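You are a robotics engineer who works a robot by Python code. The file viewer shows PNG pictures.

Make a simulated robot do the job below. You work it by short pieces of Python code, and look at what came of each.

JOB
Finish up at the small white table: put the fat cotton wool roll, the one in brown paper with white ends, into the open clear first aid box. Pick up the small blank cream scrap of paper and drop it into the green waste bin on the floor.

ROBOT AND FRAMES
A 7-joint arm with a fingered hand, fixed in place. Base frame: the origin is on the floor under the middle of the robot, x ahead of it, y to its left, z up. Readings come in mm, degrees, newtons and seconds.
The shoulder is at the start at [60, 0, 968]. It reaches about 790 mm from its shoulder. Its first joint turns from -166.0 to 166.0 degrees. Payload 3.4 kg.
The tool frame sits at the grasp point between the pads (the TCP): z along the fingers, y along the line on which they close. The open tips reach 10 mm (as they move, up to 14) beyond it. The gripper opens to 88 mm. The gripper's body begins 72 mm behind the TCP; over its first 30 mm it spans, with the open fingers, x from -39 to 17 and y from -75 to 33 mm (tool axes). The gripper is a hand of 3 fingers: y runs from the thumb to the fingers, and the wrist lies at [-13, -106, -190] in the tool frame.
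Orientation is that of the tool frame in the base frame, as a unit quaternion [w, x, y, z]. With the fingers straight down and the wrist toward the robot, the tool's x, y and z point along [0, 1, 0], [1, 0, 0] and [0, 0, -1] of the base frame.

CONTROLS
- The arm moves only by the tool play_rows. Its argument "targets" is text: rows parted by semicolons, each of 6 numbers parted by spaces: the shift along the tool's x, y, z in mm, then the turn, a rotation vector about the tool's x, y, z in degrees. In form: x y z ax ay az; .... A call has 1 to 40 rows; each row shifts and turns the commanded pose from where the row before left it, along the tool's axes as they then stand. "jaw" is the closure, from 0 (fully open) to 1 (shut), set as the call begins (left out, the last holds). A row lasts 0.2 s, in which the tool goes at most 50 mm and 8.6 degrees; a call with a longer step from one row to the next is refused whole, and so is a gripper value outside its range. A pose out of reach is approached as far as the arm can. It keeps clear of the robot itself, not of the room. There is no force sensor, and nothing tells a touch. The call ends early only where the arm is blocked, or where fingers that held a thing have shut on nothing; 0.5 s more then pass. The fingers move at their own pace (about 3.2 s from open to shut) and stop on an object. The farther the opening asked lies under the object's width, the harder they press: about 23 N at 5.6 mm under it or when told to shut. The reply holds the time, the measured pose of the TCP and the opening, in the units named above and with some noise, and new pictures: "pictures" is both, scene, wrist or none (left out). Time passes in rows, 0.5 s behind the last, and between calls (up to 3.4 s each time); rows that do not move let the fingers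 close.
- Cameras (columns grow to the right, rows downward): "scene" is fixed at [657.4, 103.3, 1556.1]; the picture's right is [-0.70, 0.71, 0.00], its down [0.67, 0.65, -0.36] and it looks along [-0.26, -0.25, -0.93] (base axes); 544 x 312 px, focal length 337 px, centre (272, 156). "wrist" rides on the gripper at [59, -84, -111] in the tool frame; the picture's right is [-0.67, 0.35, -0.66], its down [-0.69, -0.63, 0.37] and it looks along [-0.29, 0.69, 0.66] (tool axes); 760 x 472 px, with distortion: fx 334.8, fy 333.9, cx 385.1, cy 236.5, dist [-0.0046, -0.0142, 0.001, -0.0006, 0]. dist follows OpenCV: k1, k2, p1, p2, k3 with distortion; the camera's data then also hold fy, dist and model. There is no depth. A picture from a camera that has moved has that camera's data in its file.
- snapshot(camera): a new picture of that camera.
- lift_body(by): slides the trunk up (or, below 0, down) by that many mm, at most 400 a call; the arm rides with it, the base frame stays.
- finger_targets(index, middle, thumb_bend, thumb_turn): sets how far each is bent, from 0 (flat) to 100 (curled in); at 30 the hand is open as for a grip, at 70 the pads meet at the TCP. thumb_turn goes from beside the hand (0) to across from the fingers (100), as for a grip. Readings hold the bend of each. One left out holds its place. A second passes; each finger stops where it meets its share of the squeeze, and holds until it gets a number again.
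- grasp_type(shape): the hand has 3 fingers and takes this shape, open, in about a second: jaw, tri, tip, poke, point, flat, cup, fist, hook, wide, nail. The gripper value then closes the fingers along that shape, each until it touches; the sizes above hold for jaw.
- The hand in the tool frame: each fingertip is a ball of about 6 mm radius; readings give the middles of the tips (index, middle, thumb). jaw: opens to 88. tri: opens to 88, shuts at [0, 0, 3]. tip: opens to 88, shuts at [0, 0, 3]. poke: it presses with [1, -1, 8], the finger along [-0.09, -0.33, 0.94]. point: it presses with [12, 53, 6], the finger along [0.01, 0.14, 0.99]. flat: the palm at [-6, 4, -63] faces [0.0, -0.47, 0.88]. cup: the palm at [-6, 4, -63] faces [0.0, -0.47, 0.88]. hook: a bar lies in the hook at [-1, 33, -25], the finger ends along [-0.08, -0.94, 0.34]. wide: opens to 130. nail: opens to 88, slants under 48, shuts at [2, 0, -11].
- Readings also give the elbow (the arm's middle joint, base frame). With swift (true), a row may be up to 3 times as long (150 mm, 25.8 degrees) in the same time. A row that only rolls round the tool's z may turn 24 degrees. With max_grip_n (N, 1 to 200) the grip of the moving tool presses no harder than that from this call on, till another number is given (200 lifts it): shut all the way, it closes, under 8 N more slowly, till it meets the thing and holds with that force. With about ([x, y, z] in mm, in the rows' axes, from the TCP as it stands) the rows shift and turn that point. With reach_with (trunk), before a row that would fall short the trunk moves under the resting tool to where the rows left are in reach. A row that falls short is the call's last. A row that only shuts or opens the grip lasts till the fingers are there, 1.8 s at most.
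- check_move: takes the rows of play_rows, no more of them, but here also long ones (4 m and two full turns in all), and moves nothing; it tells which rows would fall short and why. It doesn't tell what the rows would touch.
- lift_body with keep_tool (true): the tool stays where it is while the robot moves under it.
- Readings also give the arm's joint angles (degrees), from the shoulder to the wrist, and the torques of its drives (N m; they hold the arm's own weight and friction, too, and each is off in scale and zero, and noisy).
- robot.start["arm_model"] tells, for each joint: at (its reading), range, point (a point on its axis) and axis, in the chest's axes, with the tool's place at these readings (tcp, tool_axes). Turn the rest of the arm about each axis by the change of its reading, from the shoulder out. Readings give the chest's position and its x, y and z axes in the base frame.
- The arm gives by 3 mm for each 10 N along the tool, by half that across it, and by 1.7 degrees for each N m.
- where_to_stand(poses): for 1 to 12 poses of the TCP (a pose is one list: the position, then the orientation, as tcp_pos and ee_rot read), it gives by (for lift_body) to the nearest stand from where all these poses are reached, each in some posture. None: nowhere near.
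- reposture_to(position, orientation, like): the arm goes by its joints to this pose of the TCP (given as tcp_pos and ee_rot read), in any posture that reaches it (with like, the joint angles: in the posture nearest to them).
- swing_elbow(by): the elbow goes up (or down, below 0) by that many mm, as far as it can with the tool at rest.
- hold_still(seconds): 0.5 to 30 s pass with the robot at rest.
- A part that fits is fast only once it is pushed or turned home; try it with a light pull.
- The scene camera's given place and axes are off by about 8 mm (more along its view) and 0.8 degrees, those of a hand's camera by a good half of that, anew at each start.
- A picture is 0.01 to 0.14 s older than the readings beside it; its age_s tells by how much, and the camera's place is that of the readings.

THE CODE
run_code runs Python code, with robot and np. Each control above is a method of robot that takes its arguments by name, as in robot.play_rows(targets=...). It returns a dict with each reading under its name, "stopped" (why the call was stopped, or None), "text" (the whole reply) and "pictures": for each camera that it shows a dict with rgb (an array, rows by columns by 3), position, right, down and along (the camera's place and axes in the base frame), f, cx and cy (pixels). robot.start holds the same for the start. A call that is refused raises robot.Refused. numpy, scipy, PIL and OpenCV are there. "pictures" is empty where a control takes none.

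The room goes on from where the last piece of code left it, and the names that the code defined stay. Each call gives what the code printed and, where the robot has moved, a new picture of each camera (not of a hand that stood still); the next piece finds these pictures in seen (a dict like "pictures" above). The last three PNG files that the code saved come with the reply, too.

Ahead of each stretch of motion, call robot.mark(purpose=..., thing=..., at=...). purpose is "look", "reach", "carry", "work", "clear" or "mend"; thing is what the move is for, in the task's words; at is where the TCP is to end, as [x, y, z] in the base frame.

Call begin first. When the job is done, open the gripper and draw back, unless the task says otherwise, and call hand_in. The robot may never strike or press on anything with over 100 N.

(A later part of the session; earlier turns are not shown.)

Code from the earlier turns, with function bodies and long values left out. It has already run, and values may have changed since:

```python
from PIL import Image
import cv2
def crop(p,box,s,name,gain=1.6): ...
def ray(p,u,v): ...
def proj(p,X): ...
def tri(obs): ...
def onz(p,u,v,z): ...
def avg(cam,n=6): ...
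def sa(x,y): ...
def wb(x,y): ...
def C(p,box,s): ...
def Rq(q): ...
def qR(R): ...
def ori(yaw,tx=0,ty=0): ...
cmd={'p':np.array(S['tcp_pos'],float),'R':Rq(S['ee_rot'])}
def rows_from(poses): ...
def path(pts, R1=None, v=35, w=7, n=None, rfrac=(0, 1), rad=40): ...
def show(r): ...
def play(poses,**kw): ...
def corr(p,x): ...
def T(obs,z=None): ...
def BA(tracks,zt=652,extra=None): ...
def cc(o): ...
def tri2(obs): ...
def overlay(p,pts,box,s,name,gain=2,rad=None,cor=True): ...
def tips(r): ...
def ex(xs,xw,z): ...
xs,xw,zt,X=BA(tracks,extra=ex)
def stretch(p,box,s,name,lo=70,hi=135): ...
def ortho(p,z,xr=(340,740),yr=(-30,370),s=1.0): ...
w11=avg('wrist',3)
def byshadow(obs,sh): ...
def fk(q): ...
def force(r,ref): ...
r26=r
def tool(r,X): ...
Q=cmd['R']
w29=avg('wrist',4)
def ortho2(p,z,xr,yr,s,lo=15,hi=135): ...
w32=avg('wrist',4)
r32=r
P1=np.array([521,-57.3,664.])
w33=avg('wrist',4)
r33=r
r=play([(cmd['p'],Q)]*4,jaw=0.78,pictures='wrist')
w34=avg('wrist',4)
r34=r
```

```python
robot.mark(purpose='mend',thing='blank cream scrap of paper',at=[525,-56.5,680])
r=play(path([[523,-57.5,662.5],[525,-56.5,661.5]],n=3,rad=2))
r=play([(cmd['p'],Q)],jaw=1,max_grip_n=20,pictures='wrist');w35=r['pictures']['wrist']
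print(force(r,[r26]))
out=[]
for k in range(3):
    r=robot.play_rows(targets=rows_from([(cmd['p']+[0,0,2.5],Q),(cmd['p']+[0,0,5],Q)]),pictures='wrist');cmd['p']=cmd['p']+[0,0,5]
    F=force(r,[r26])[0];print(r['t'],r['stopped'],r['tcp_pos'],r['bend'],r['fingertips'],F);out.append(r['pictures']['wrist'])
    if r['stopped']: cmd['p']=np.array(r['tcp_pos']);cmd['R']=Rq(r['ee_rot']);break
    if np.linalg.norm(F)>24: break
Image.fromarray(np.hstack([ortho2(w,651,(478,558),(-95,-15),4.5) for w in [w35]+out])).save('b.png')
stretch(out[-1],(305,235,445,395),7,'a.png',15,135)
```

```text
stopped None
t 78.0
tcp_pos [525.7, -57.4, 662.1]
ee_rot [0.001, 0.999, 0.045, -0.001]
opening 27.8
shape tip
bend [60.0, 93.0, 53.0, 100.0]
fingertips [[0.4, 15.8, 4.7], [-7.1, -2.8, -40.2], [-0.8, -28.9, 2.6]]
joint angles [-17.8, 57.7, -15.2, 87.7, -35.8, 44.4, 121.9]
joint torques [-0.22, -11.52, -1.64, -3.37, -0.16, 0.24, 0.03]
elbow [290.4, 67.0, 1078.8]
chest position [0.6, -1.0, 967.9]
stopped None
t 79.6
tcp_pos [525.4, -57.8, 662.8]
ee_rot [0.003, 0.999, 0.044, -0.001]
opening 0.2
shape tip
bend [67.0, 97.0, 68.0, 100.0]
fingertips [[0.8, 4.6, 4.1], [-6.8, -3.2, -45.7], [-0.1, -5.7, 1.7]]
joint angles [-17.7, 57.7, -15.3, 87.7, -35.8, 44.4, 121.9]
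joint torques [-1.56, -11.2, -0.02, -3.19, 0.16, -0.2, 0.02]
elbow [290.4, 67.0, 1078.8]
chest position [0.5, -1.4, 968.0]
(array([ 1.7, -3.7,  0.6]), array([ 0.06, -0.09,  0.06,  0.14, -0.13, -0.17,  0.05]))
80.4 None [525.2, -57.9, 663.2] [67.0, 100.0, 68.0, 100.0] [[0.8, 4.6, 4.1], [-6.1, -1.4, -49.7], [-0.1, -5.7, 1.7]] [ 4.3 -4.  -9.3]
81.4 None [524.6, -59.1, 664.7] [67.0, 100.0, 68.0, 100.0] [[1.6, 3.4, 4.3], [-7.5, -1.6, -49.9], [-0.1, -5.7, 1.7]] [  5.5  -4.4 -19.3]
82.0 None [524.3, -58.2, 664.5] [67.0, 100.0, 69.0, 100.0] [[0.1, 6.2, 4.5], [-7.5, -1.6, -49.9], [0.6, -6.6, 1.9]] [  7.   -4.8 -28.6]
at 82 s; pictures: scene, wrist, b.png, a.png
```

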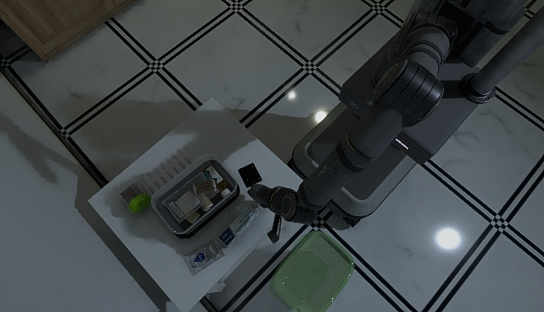

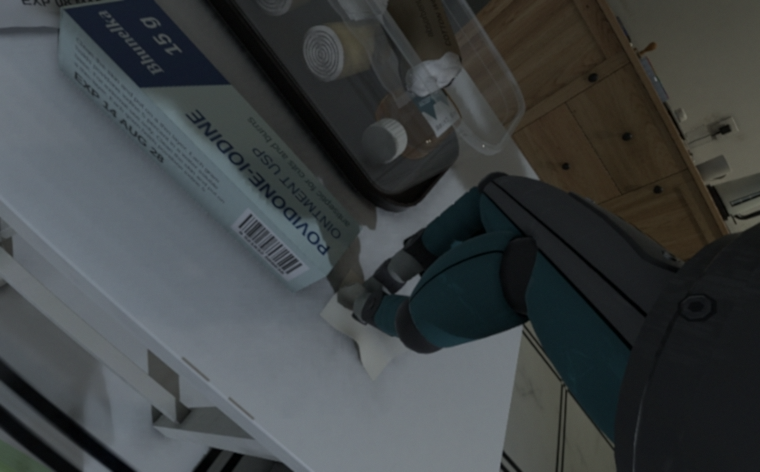

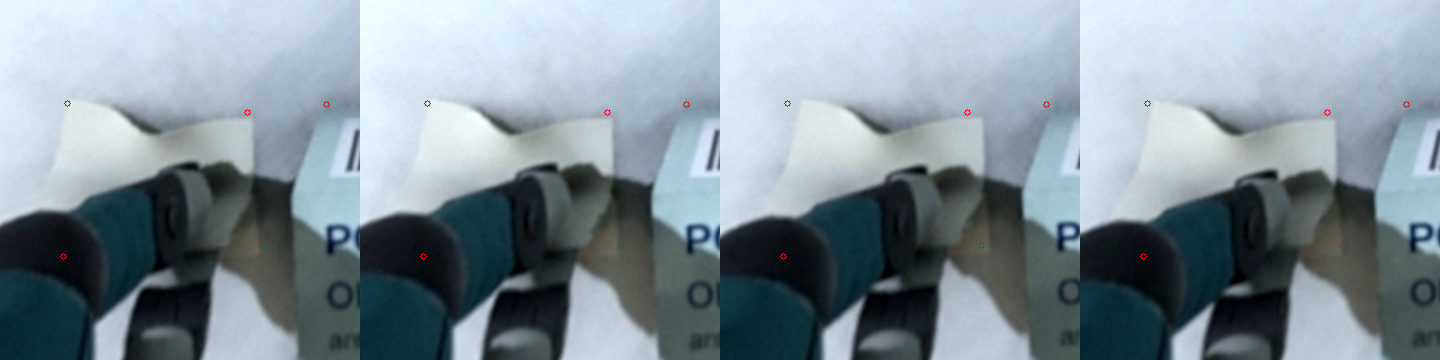

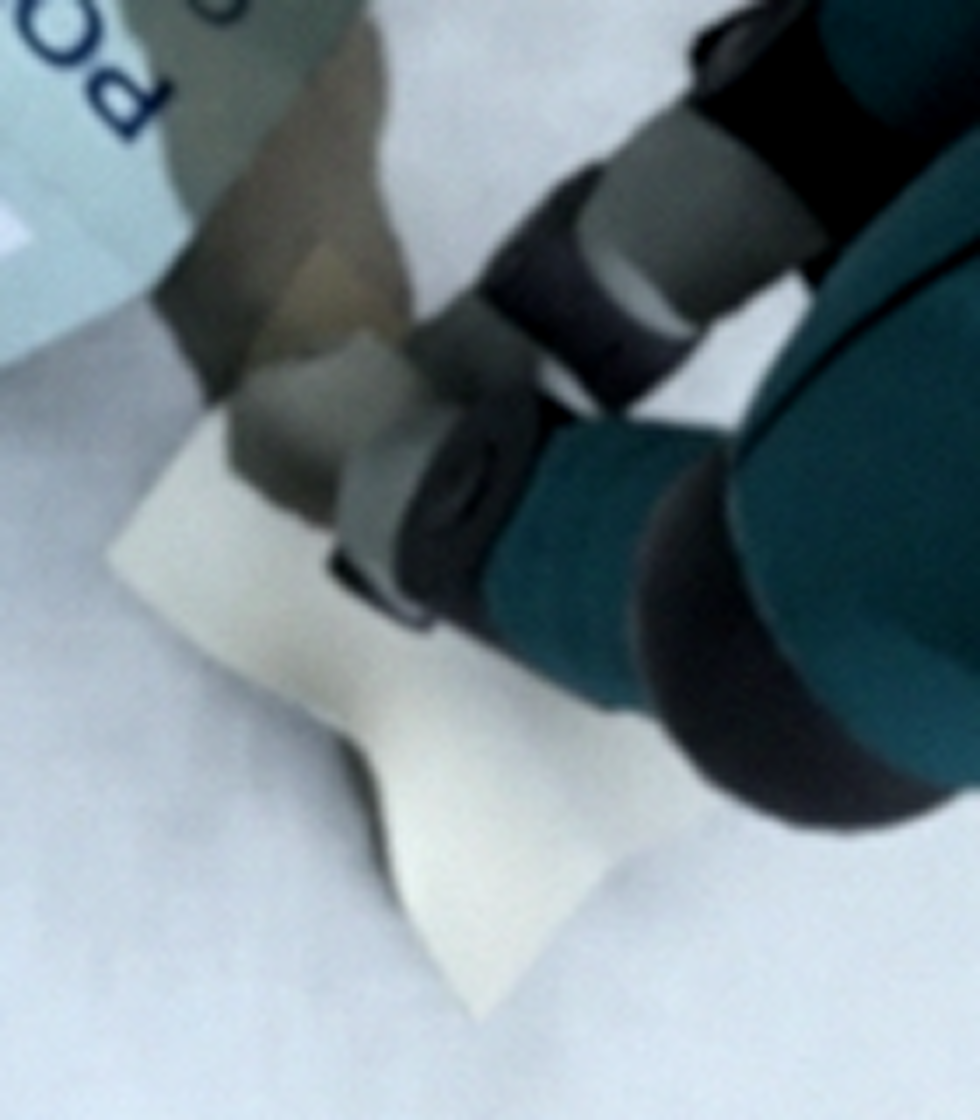

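```python
robot.mark(purpose='mend',thing='blank cream scrap of paper',at=[500,-30,880])
r=play(path([[525,-57,663]],n=2))
r=play([(cmd['p'],Q)],jaw=0.7)
r=play(path([[522,-56,700],[500,-30,880]],v=45),jaw=0.0)
r=robot.hold_still(seconds=3)
w36=avg('wrist',8);s36=avg('scene',8)
Image.fromarray(np.hstack([ortho2(w,651,(478,558),(-95,-15),6) for w in (w11,w36)])).save('b.png')
crop(s36,(140,110,320,260),6,'a.png',2)
```

```text
stopped None
t 82.9
tcp_pos [524.4, -58.6, 664.5]
ee_rot [0.001, 0.999, 0.044, 0.0]
opening 0.2
shape tip
bend [67.0, 100.0, 69.0, 100.0]
fingertips [[1.2, 3.8, 3.3], [-7.5, -1.6, -49.9], [0.6, -6.6, 1.9]]
joint angles [-17.9, 57.5, -15.6, 88.0, -35.6, 44.3, 121.8]
joint torques [-1.35, -11.73, -0.69, -2.66, 0.01, 0.02, 0.01]
elbow [289.9, 64.3, 1079.9]
chest position [0.1, 0.5, 968.2]
stopped None
t 84.0
tcp_pos [524.7, -58.0, 662.6]
ee_rot [0.001, 0.999, 0.045, 0.0]
opening 28.7
shape tip
bend [57.0, 93.0, 57.0, 100.0]
fingertips [[-0.3, 20.2, 3.8], [-6.4, -3.3, -39.5], [0.5, -20.5, 2.1]]
joint angles [-17.9, 57.6, -15.5, 88.0, -35.6, 44.2, 121.8]
joint torques [0.13, -11.72, -1.9, -3.16, -0.25, 0.18, 0.06]
elbow [288.0, 69.1, 1080.3]
chest position [0.1, 0.7, 967.8]
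stopped None
t 86.7
tcp_pos [499.8, -30.4, 879.9]
ee_rot [0.001, 0.999, 0.045, -0.001]
opening 80.5
shape tip
bend [31.0, 93.0, 32.0, 97.0]
fingertips [[-0.1, 49.0, 1.8], [-6.4, -3.3, -39.5], [-0.4, -49.7, 1.3]]
joint angles [-21.5, 24.7, -14.1, 95.4, -34.2, 67.2, 108.8]
joint torques [0.21, -9.16, -1.03, -4.87, -0.38, 0.04, 0.06]
elbow [190.9, 45.3, 1190.1]
chest position [0.0, 0.7, 968.0]
at 91 s; pictures: scene, wrist, b.png, a.png
```

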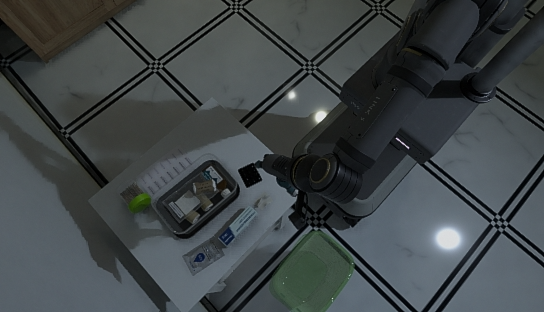

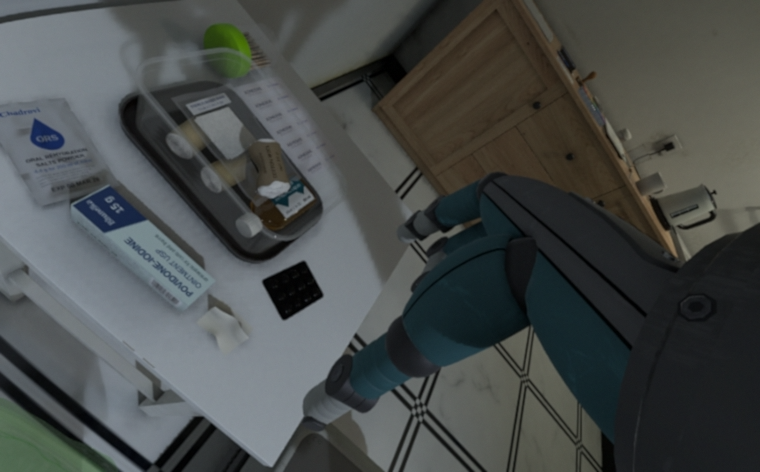

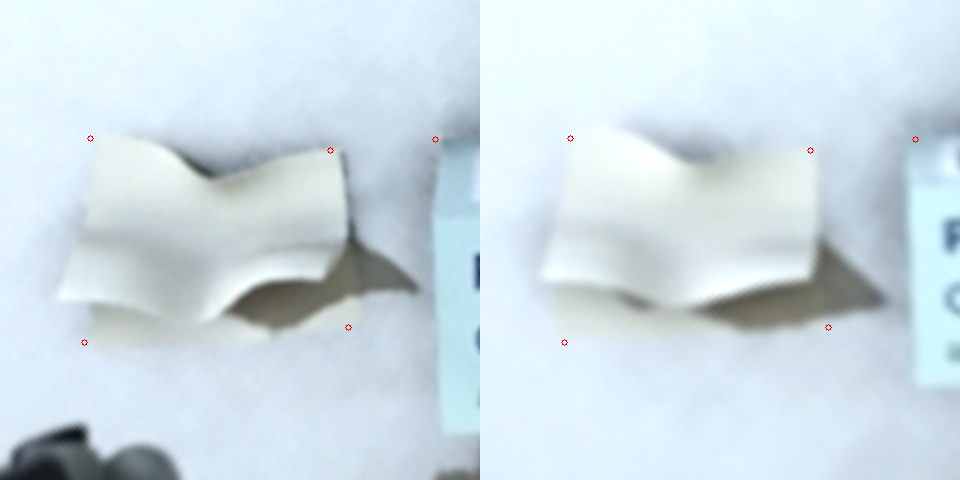

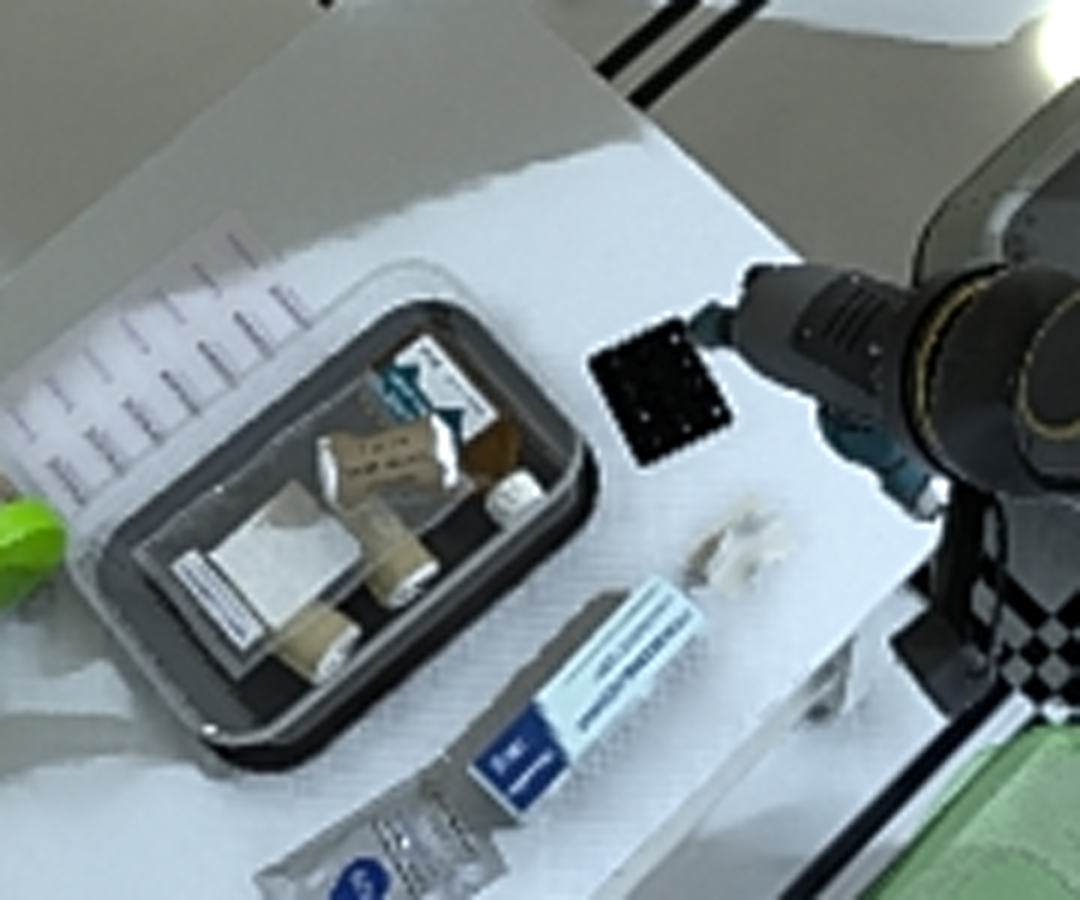

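```python
names=['w10','w11','w13','w16','w17','w18','w19','w20','w21','w22','w23','w24','w25','w26','w27','w28','w29','w31','w32','w33','w34','w35','w36']
ims=[]
for n in names:
    im=ortho2(globals()[n],651,(482,556),(-80,-28),5,20,140).copy();cv2.putText(im,n,(5,20),0,.7,(255,0,255),2);ims.append(im)
ims.append(ims[-1]*0)
Image.fromarray(np.vstack([np.hstack(ims[i:i+3]) for i in (0,3,6,9)])).save('a.png')
Image.fromarray(np.vstack([np.hstack(ims[i:i+3]) for i in (12,15,18,21)])).save('b.png')
```

```text
at 91 s; pictures: a.png, b.png
```

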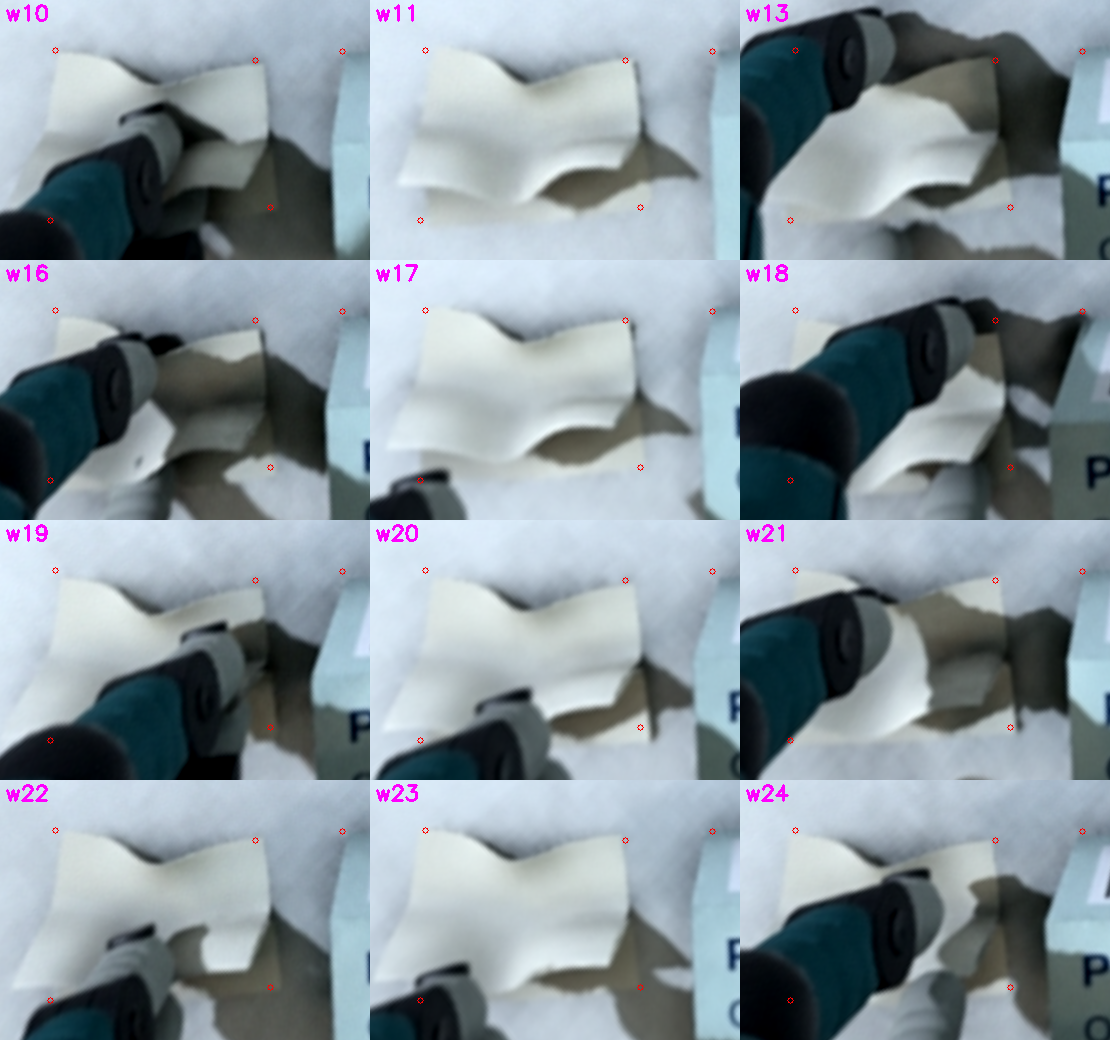

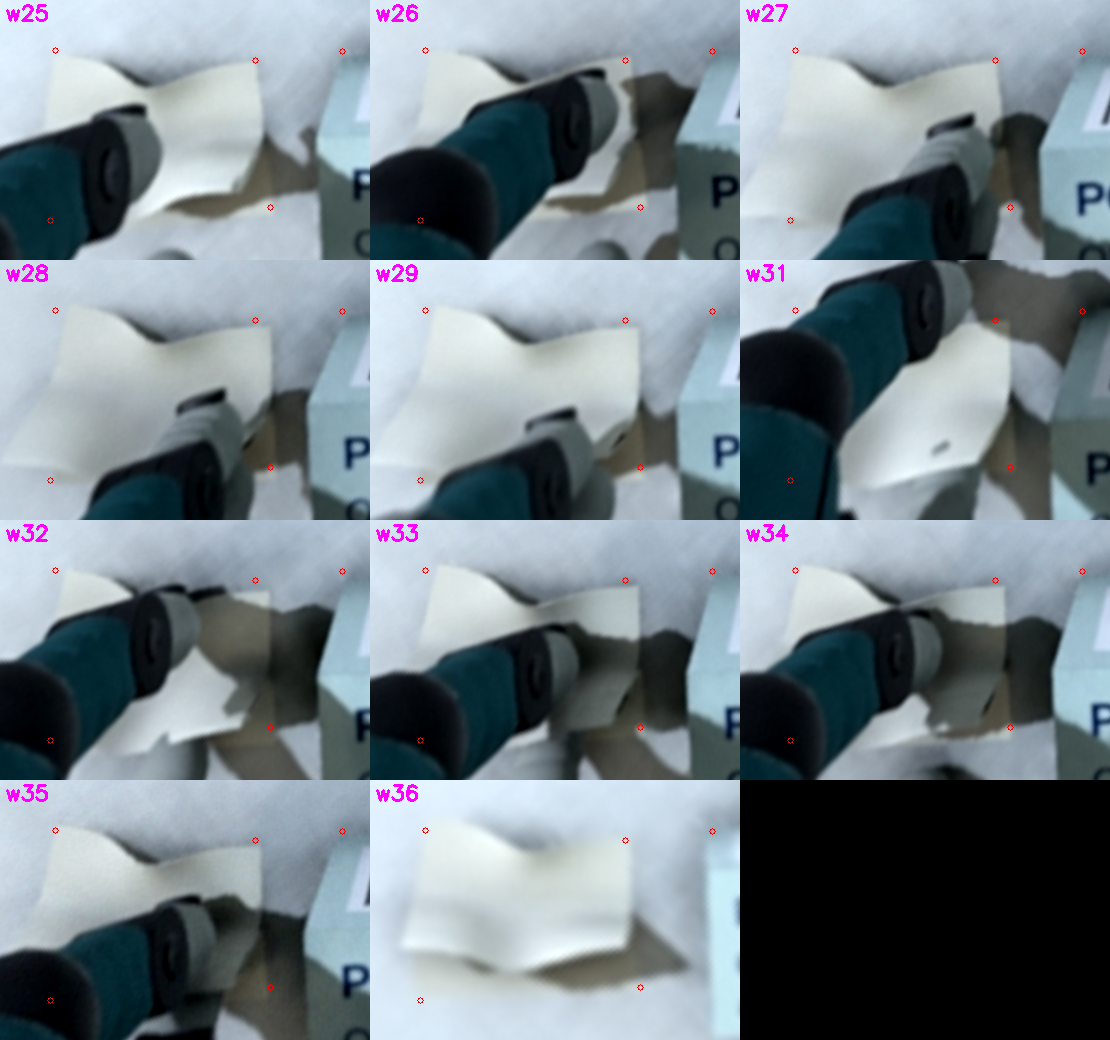

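```python
robot.mark(purpose='mend',thing='blank cream scrap of paper',at=[528,-57,662])
r=play(path([[528,-57,705],[528,-57,661.3]],v=32),jaw=0.75,max_grip_n=23,pictures='wrist');r37=r;w37=r['pictures']['wrist']
print(force(r,[r26]))
r=play([(cmd['p'],Q)],jaw=1,pictures='wrist');w38=r['pictures']['wrist']
print(force(r,[r26]))
def step(d,R=None,n=2,**kw):
    R=cmd['R'] if R is None else R
    pp=path([cmd['p']+np.array(d,float)],R,n=n)
    r=robot.play_rows(targets=rows_from(pp),pictures='wrist',**kw);cmd['p'],cmd['R']=pp[-1]
    F=force(r,[r26])[0];print(r['t'],r['stopped'],cmd['p'].round(1),r['tcp_pos'],r['bend'],r['fingertips'],F)
    if r['stopped']: cmd['p']=np.array(r['tcp_pos']);cmd['R']=Rq(r['ee_rot'])
    return r,F
r,F=step([0,0,6]);w39=r['pictures']['wrist']
Image.fromarray(np.hstack([ortho2(w,651,(478,558),(-95,-15),5.5) for w in (w37,w38,w39)])).save('b.png')
```

```text
stopped None
t 93.4
tcp_pos [528.8, -56.1, 659.8]
ee_rot [0.001, 0.999, 0.045, 0.0]
opening 22.0
shape tip
bend [59.0, 93.0, 60.0, 100.0]
fingertips [[-0.2, 16.3, 3.4], [-7.3, -3.7, -38.9], [0.2, -18.4, 1.9]]
joint angles [-18.2, 58.6, -15.9, 86.6, -34.7, 44.4, 121.3]
joint torques [0.01, -11.59, -2.23, -2.56, -0.19, 0.14, 0.03]
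elbow [290.4, 65.2, 1077.4]
chest position [0.1, 0.7, 968.0]
(array([ 2.7, -0.1, -1.5]), array([-0.06, -0.19, -0.11,  0.38, -0.07, -0.53,  0.05]))
stopped None
t 95.4
tcp_pos [527.9, -58.5, 661.8]
ee_rot [0.002, 0.999, 0.044, 0.0]
opening 1.1
shape tip
bend [70.0, 98.0, 66.0, 100.0]
fingertips [[1.8, 2.8, 2.9], [-7.1, -2.6, -45.9], [1.1, -7.3, 1.0]]
joint angles [-18.1, 58.5, -16.0, 86.7, -34.8, 44.4, 121.2]
joint torques [-1.7, -10.12, 0.64, -2.58, 0.47, -0.42, -0.04]
elbow [290.2, 65.3, 1079.8]
chest position [-0.2, 0.4, 968.0]
(array([ 1.9, -4. ,  3.2]), array([ 0.1 , -0.14,  0.06,  0.19, -0.03, -0.26,  0.02]))
96.3 None [528.  -57.  667.3] [527.5, -57.0, 662.2] [68.0, 100.0, 67.0, 100.0] [[0.7, 2.9, 4.3], [-6.8, -1.6, -48.8], [0.8, -5.9, 1.1]] [ 6.3 -3.8 -8.9]
at 96 s; pictures: scene, wrist, b.png
```

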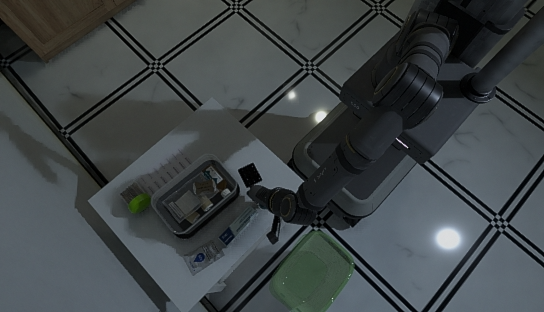

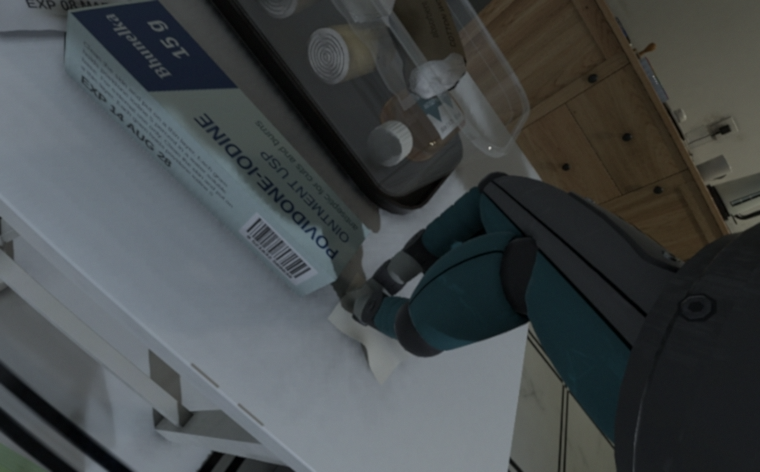

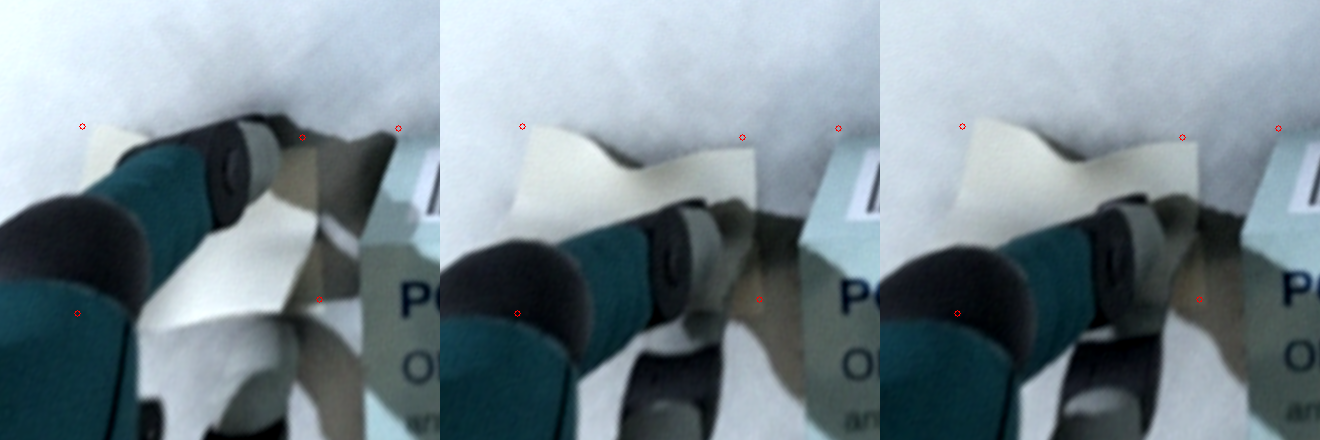

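```python
base=np.array(r['tcp_pos']);out=[]
for d in ([0,-12,0],[-12,10,2],[12,10,2],[0,-8,8]):
    r,F=step(d);out.append(r['pictures']['wrist'])
    if r['stopped'] or np.linalg.norm(np.array(r['tcp_pos'])-base)>7: break
Image.fromarray(np.hstack([ortho2(w,651,(478,558),(-95,-15),4.5) for w in out])).save('b.png')
stretch(out[-1],(305,235,445,395),7,'a.png',15,135)
```

```text
97.2 None [528.  -69.  667.3] [528.0, -63.2, 664.4] [71.0, 100.0, 66.0, 100.0] [[1.5, -2.0, 1.9], [-6.8, -1.6, -48.8], [0.6, -12.2, 3.0]] [ 1.4 12.4 -0.7]
98.4 None [516.  -59.  669.3] [525.1, -59.8, 666.2] [70.0, 100.0, 69.0, 100.0] [[2.7, 2.6, 2.5], [-6.8, -1.6, -48.8], [1.3, -6.5, 2.3]] [ 33.8  -6.5 -15. ]
99.3 None [528.  -49.  671.3] [527.0, -57.6, 667.2] [67.0, 100.0, 70.0, 100.0] [[0.7, 3.6, 3.9], [-6.8, -1.6, -48.8], [0.9, -4.2, 2.0]] [  4.2 -15.  -10.6]
100.0 None [528.  -57.  679.3] [527.1, -58.0, 667.7] [67.0, 100.0, 70.0, 100.0] [[0.7, 3.6, 3.9], [-6.8, -1.6, -48.8], [0.9, -4.2, 2.0]] [  1.9  -4.  -26.2]
at 100 s; pictures: scene, wrist, b.png, a.png
```

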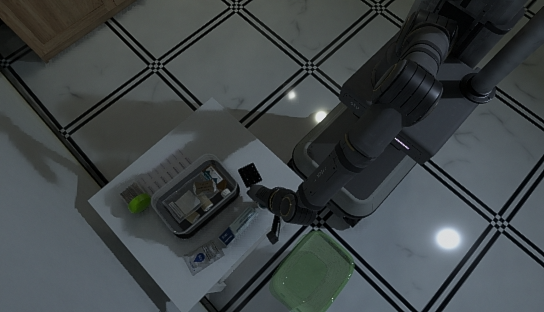

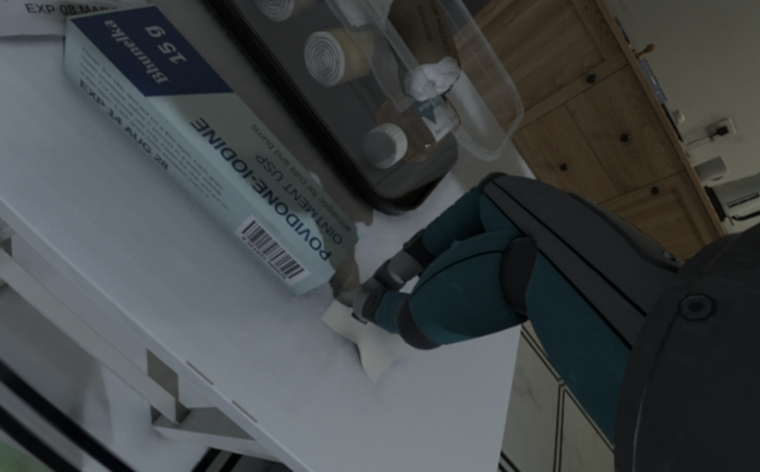

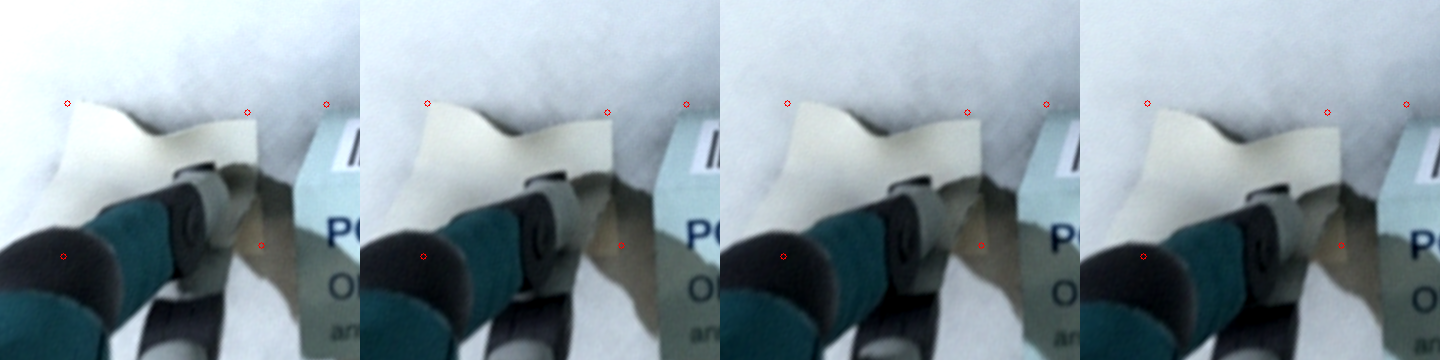

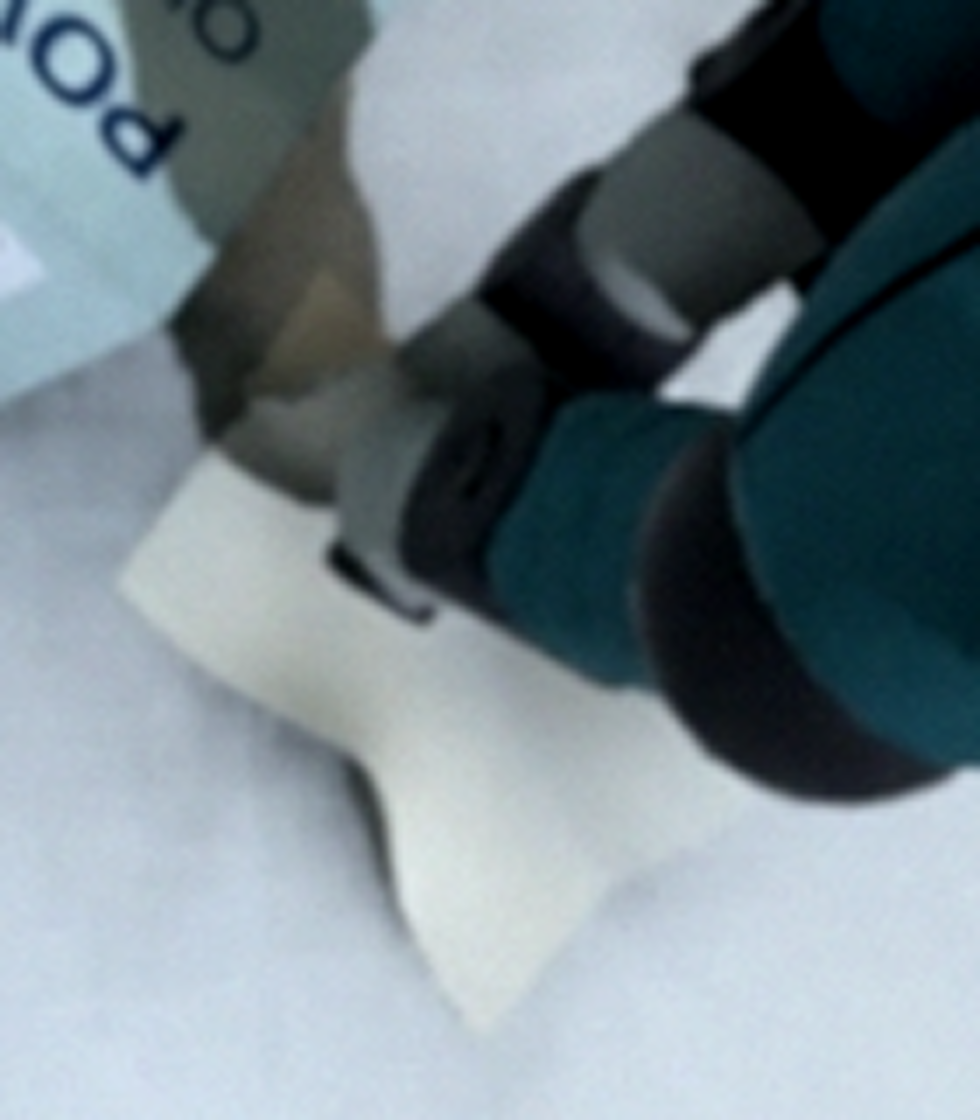

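```python
r,F=step([0,0,-12])
r=play([(cmd['p'],Q)],jaw=0.84,max_grip_n=8)
r=play(path([[530,-57.5,661.5]],n=2),pictures='wrist');w40=r['pictures']['wrist']
print(force(r,[r26]))
p=cmd['p'].copy();pp=[]
for d in [(-2,0,0),(-2.5,0,0),(-2.5,0,0.5),(-2.5,0,1.5),(-2,0,3),(-1,0,5),(0,0,6),(0,0,6),(0,0,4)]:
    p=p+d;pp.append((p,Q))
r=play(pp,jaw=1,pictures='wrist');w41=avg('wrist',3)
print(force(r,[r26]))
Image.fromarray(np.hstack([ortho2(w,651,(478,558),(-95,-15),6) for w in (w40,w41)])).save('b.png')
stretch(w41,(285,235,445,395),7,'a.png',15,135)
```

```text
100.7 None [528.  -57.  667.3] [527.3, -57.6, 666.8] [68.0, 100.0, 70.0, 100.0] [[0.7, 3.6, 3.9], [-6.8, -1.6, -48.8], [0.7, -5.7, 1.6]] [-2.1 -1.1 -1.1]
stopped None
t 101.8
tcp_pos [528.5, -58.3, 666.8]
ee_rot [0.002, 0.999, 0.045, 0.0]
opening 15.3
shape tip
bend [63.0, 93.0, 63.0, 100.0]
fingertips [[0.1, 13.3, 3.1], [-6.2, -3.0, -39.6], [0.3, -14.0, 2.1]]
joint angles [-17.4, 57.4, -15.0, 87.0, -35.6, 45.1, 121.2]
joint torques [0.03, -11.6, -1.91, -3.49, -0.25, 0.18, 0.06]
elbow [286.5, 61.3, 1077.9]
chest position [0.9, 1.0, 967.6]
stopped None
t 102.6
tcp_pos [529.7, -57.9, 662.0]
ee_rot [0.002, 0.999, 0.045, 0.0]
opening 14.4
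shape tip
bend [63.0, 93.0, 64.0, 100.0]
fingertips [[0.1, 13.3, 3.1], [-6.2, -3.0, -39.6], [-1.0, -12.6, 2.7]]
joint angles [-17.2, 58.6, -15.0, 86.1, -35.5, 44.9, 121.3]
joint torques [0.58, -11.84, -1.54, -3.18, -0.14, 0.15, 0.0]
elbow [292.1, 62.1, 1078.6]
chest position [0.8, 1.1, 967.6]
(array([ 1.4, -0.2, -0.9]), array([ 0.62, -0.31,  0.5 ,  0.18,  0.02, -0.27, -0.01]))
stopped None
t 104.9
tcp_pos [516.9, -58.2, 686.9]
ee_rot [0.002, 0.999, 0.045, 0.0]
opening 0.0
shape tip
bend [69.0, 100.0, 70.0, 100.0]
fingertips [[1.8, 3.8, 3.9], [-7.1, -2.9, -48.0], [-2.7, -4.5, 2.6]]
joint angles [-18.6, 52.5, -16.0, 91.9, -35.7, 45.0, 120.9]
joint torques [0.26, -11.39, -1.73, -3.79, -0.25, 0.22, 0.01]
elbow [278.4, 63.7, 1103.0]
chest position [0.7, 1.1, 967.6]
(array([-0.2,  0. ,  0.5]), array([ 0.27, -0.04,  0.27, -0.08, -0.05,  0.12, -0.04]))
at 105 s; pictures: scene, wrist, b.png, a.png
```

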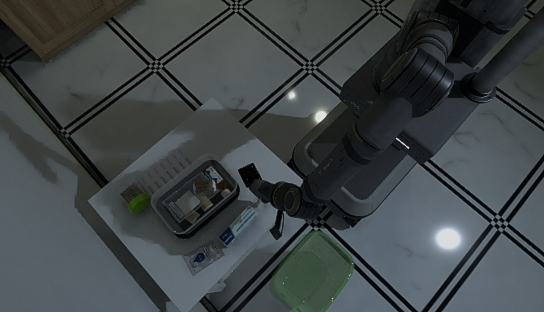

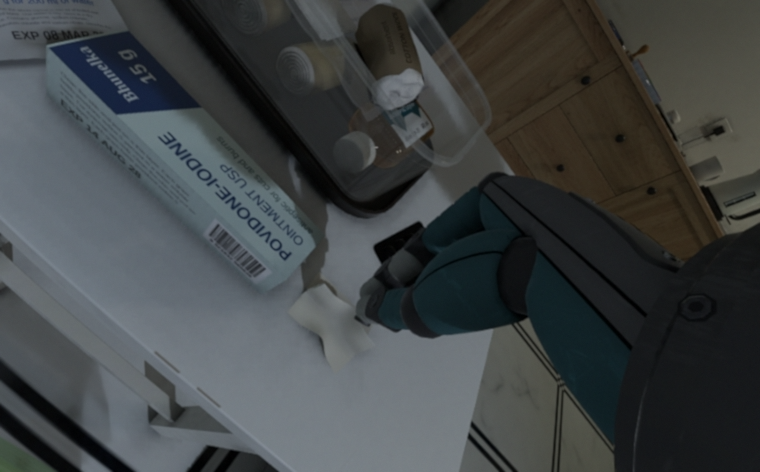

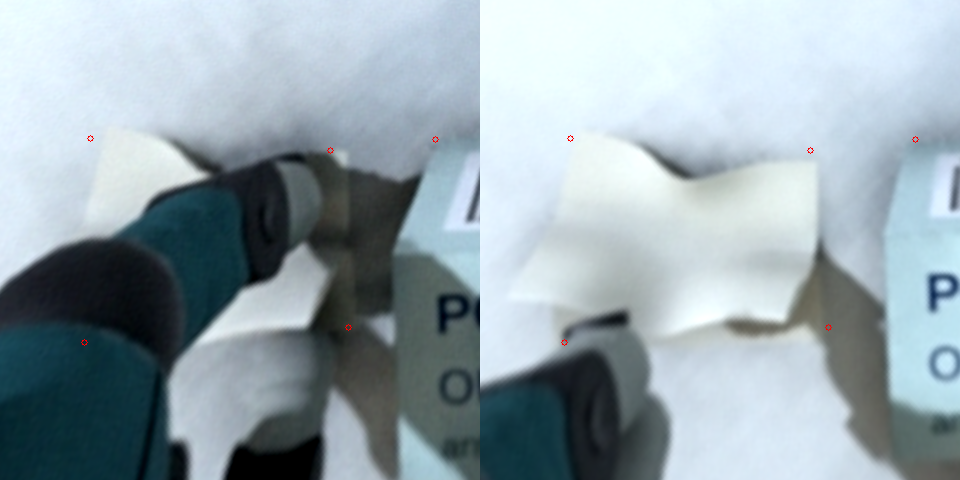

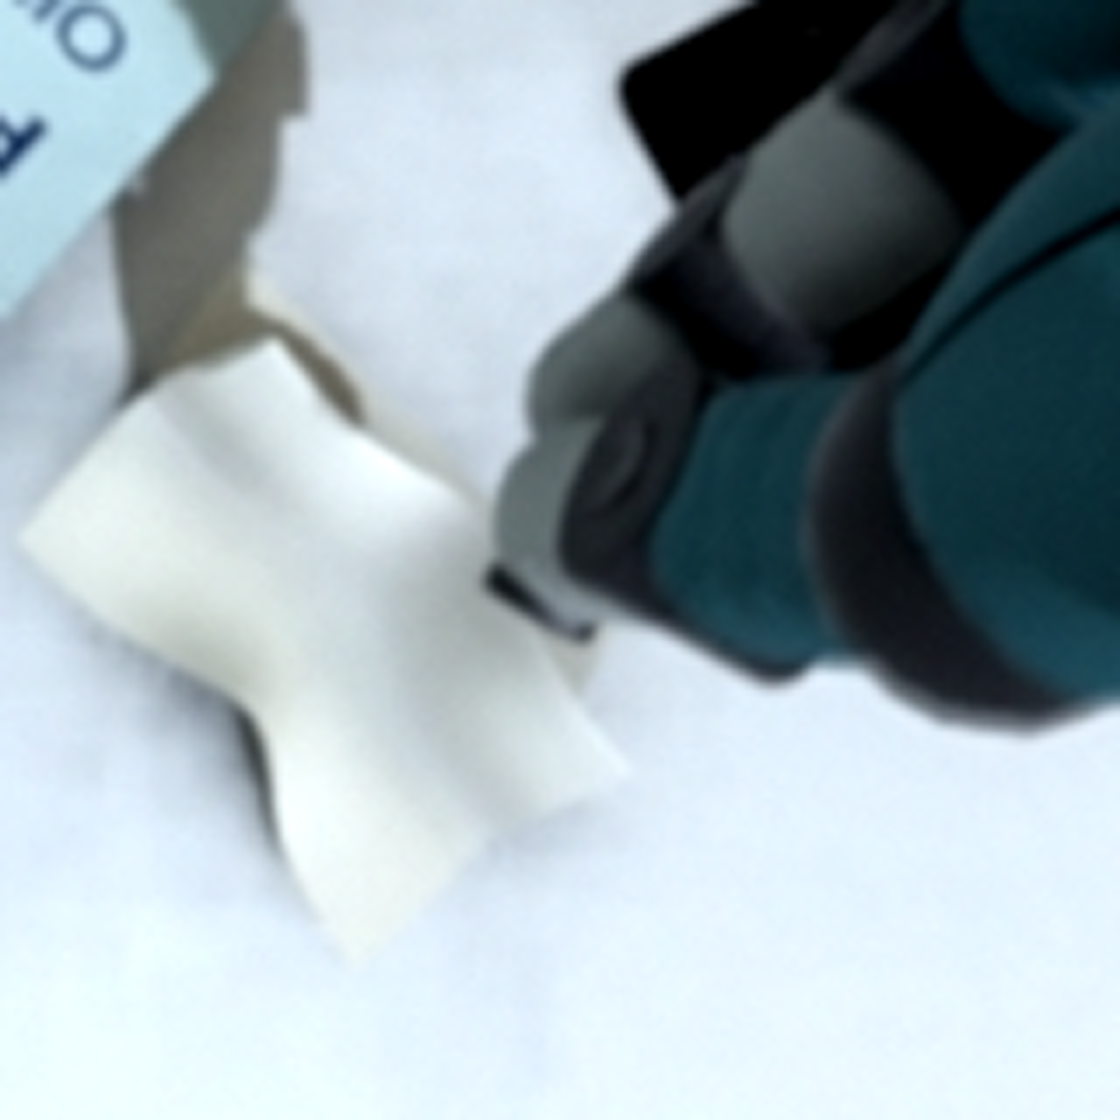

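```python
robot.mark(purpose='look',thing='blank cream scrap of paper',at=[505,-72,705])
pp=path([[510,-62,712],[505,-72,705]],ori(75),w=7.5,rfrac=(0.0,1))
c=robot.check_move(targets=rows_from(pp));print(len(pp),c['text'])
if c['text'].startswith('every row'):
    k=int(len(pp)*0.68)
    r=play(pp[:k],jaw=0.45,pictures='wrist');w42=avg('wrist',8);r42=r
    r=play(pp[k:],pictures='wrist');w43=avg('wrist',8);r43=r
    for w,n in ((w42,'a.png'),(w43,'b.png')):
        u=proj(corr(w,xw),[514,-56,655]).astype(int)
        stretch(w,(u[0]-60,u[1]-60,u[0]+60,u[1]+60),9,n,15,140)
```

```text
24 every row is in reach
fingertips at the last pose, as now bent (base frame): [[505.0, -68.0, 702.0], [511.0, -77.0, 749.0], [504.0, -77.0, 702.0]]
stopped None
t 109.0
tcp_pos [509.8, -64.8, 707.8]
ee_rot [0.002, 0.543, 0.84, -0.001]
opening 49.1
shape tip
bend [47.0, 93.0, 50.0, 100.0]
fingertips [[0.6, 30.9, 4.1], [-6.7, -2.9, -39.5], [0.9, -31.6, 2.3]]
joint angles [-34.0, 66.3, -62.3, 110.6, -63.8, -64.3, 68.6]
joint torques [0.4, -8.82, -4.97, -1.61, 0.29, -0.22, 0.0]
elbow [278.6, 108.2, 1057.7]
chest position [-1.1, -1.2, 968.1]
stopped None
t 111.1
tcp_pos [505.1, -73.2, 705.1]
ee_rot [0.0, 0.132, 0.991, -0.001]
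opening 49.1
shape tip
bend [47.0, 93.0, 50.0, 100.0]
fingertips [[0.6, 30.9, 4.1], [-6.7, -2.9, -39.5], [0.9, -31.6, 2.3]]
joint angles [-17.3, 75.1, -61.4, 84.1, -83.7, -91.4, 41.1]
joint torques [0.43, -10.85, -4.87, -1.9, 0.3, -0.27, 0.06]
elbow [313.5, 44.9, 1016.6]
chest position [-1.0, -1.4, 968.2]
at 111 s; pictures: scene, wrist, a.png, b.png
```

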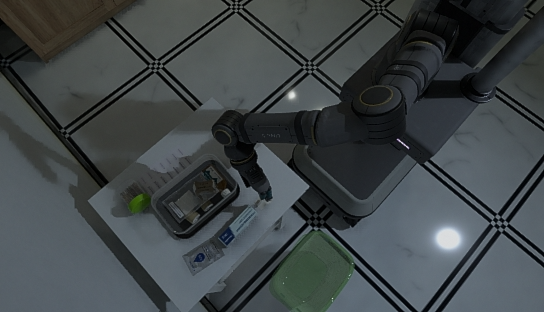

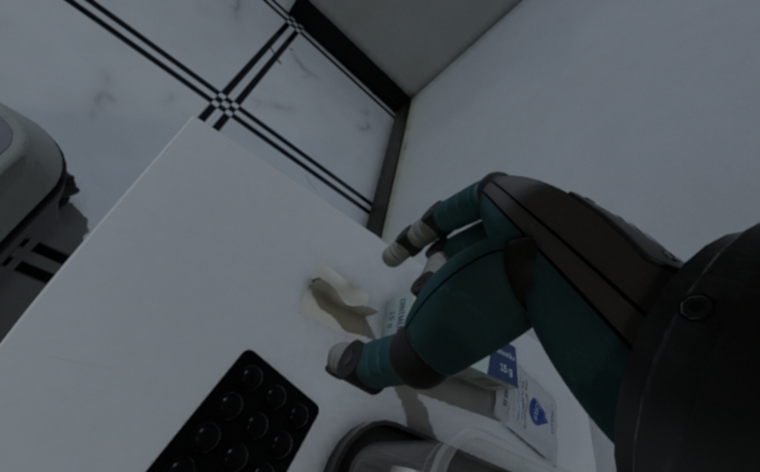

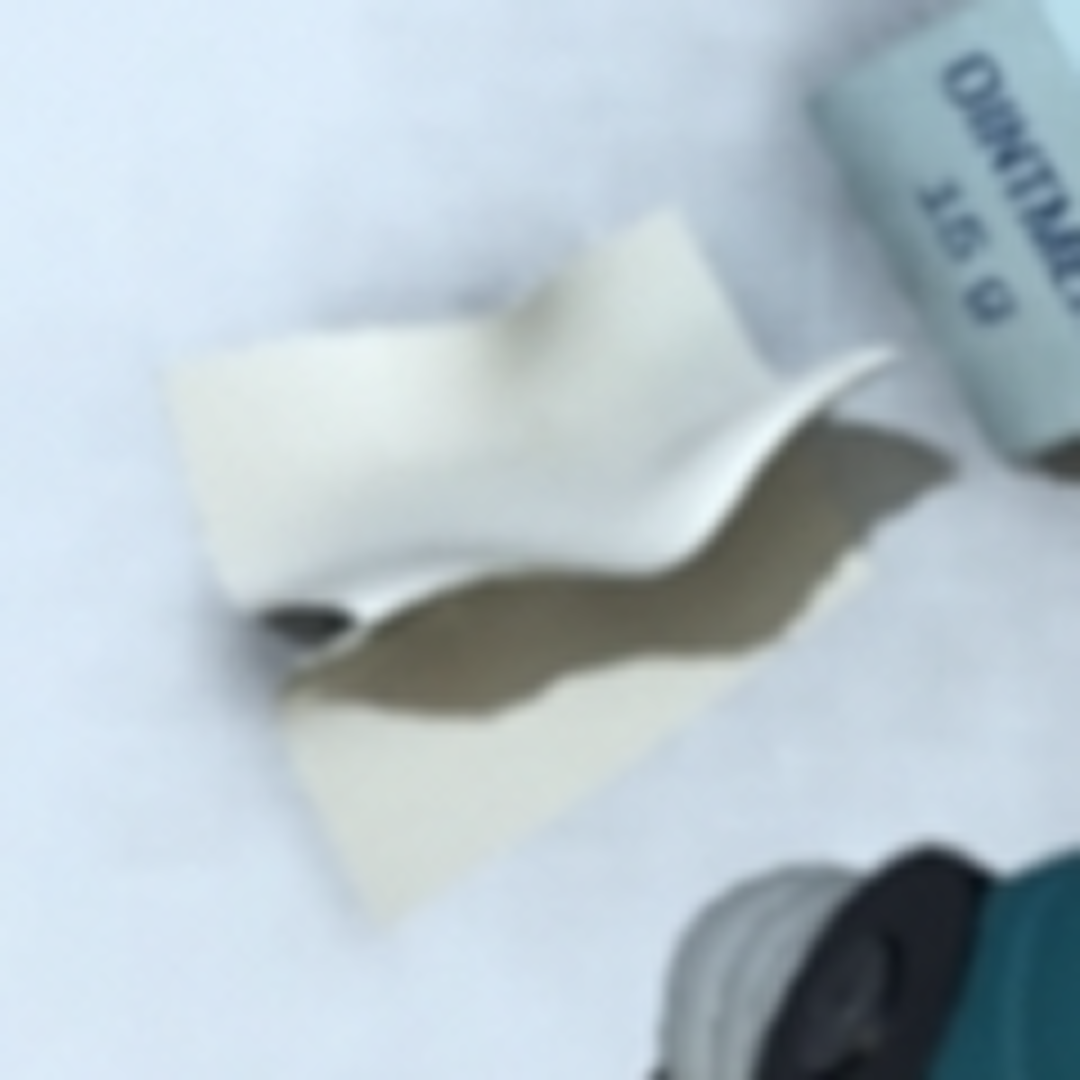

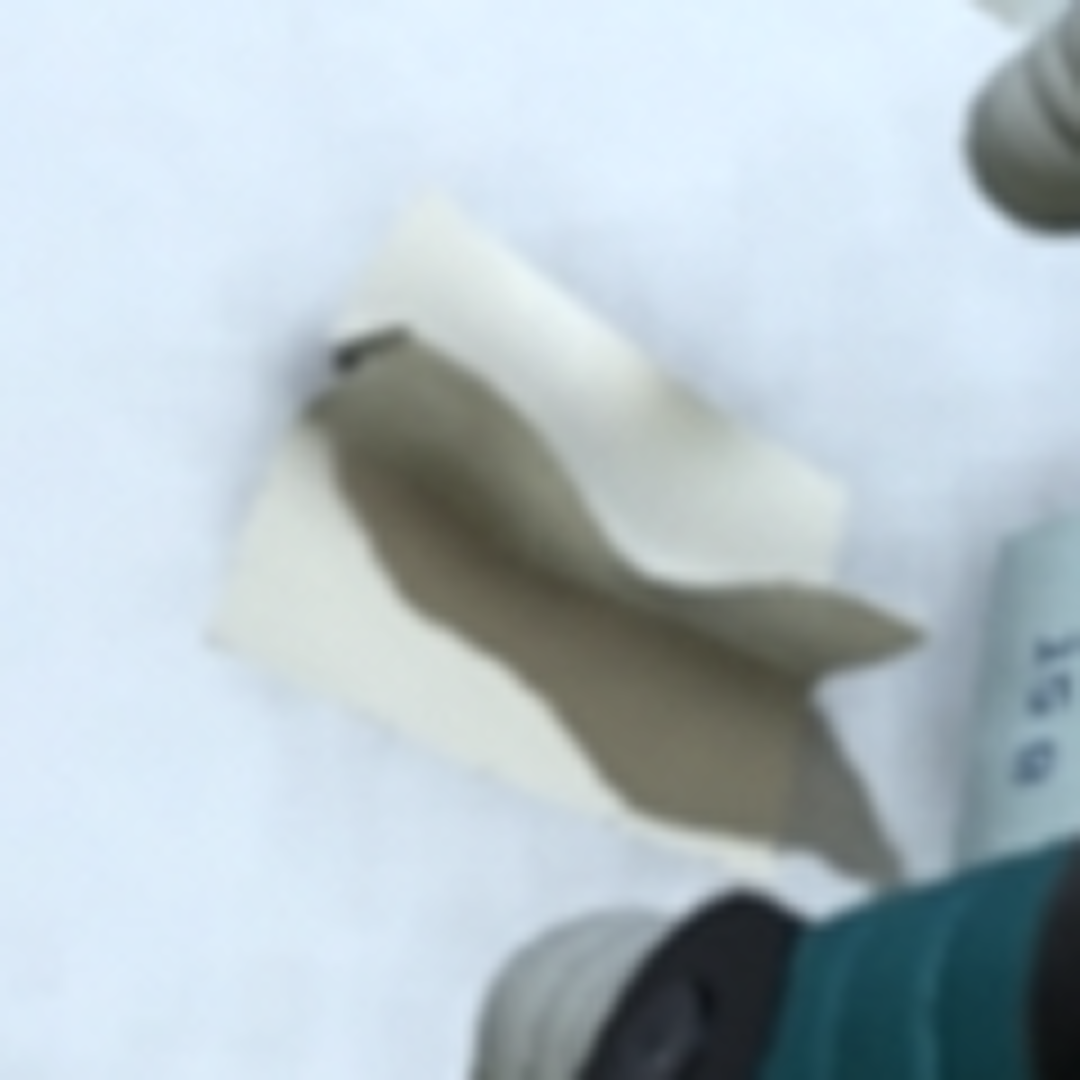

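```python
def CU(w):
    u=proj(corr(w,xw),[514,-56,655]).astype(int);return C(w,(u[0]-60,u[1]-60),9)
E=CU(w42);G=CU(w43);H=C(w41,(285,235),7)
for n,o in [('ncn',[E(160,365),G(430,182),H(357,962)]),('ncf',[E(674,203),G(852,490),H(15,540)]),('fcn',[E(385,932),G(205,637),H(600,655)]),('fcf',[E(877,567),G(778,875),H(240,262)]),('apexfar',[E(900,348),G(930,635),H(277,338)]),('apexnear',[E(362,618),G(408,328),H(630,772)]),('ncrease_near',[E(228,605),H(490,838)]),('fcrease_near',[E(272,705),G(300,418)]),('fcrease_far',[G(812,683),E(800,420)]),('kink',[E(505,318),H(252,712)]),('peak',[E(660,572),G(660,585),H(460,490)]),('carton',[E(808,100),G(998,548)])]:
    print(n,tri2(o))
Image.fromarray(np.hstack([ortho2(w,651,(478,558),(-95,-15),5) for w in (w41,w42,w43)])).save('b.png')
s43=avg('scene',8);crop(s43,(140,110,320,260),6,'a.png',2)
```

```text
ncn (array([496.9, -35.3, 655. ]), [0.6, 0.9, 0.4])
ncf (array([535.5, -40.4, 654.9]), [0.4, 1.2, 0.8])
fcn (array([492.8, -70. , 653.9]), [0.9, 1.2, 2.0])
fcf (array([536.4, -69. , 655.1]), [0.2, 1.1, 1.0])
apexfar (array([534.1, -56. , 670.7]), [0.6, 1.0, 0.7])
apexnear (array([492.9, -53.3, 669. ]), [0.3, 0.8, 0.6])
ncrease_near (array([492.8, -49.2, 655.7]), [0.2, 0.2])
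fcrease_near (array([493.8, -55.7, 654.8]), [0.7, 0.7])
fcrease_far (array([534.9, -57.2, 657.2]), [0.3, 0.3])
kink (array([515.5, -41.3, 659.7]), [0.6, 0.6])
peak (array([514.7, -60.4, 666.5]), [1.5, 1.4, 0.3])
carton (array([552.7, -37.6, 651.9]), [0.0, 0.0])
at 111 s; pictures: b.png, a.png
```

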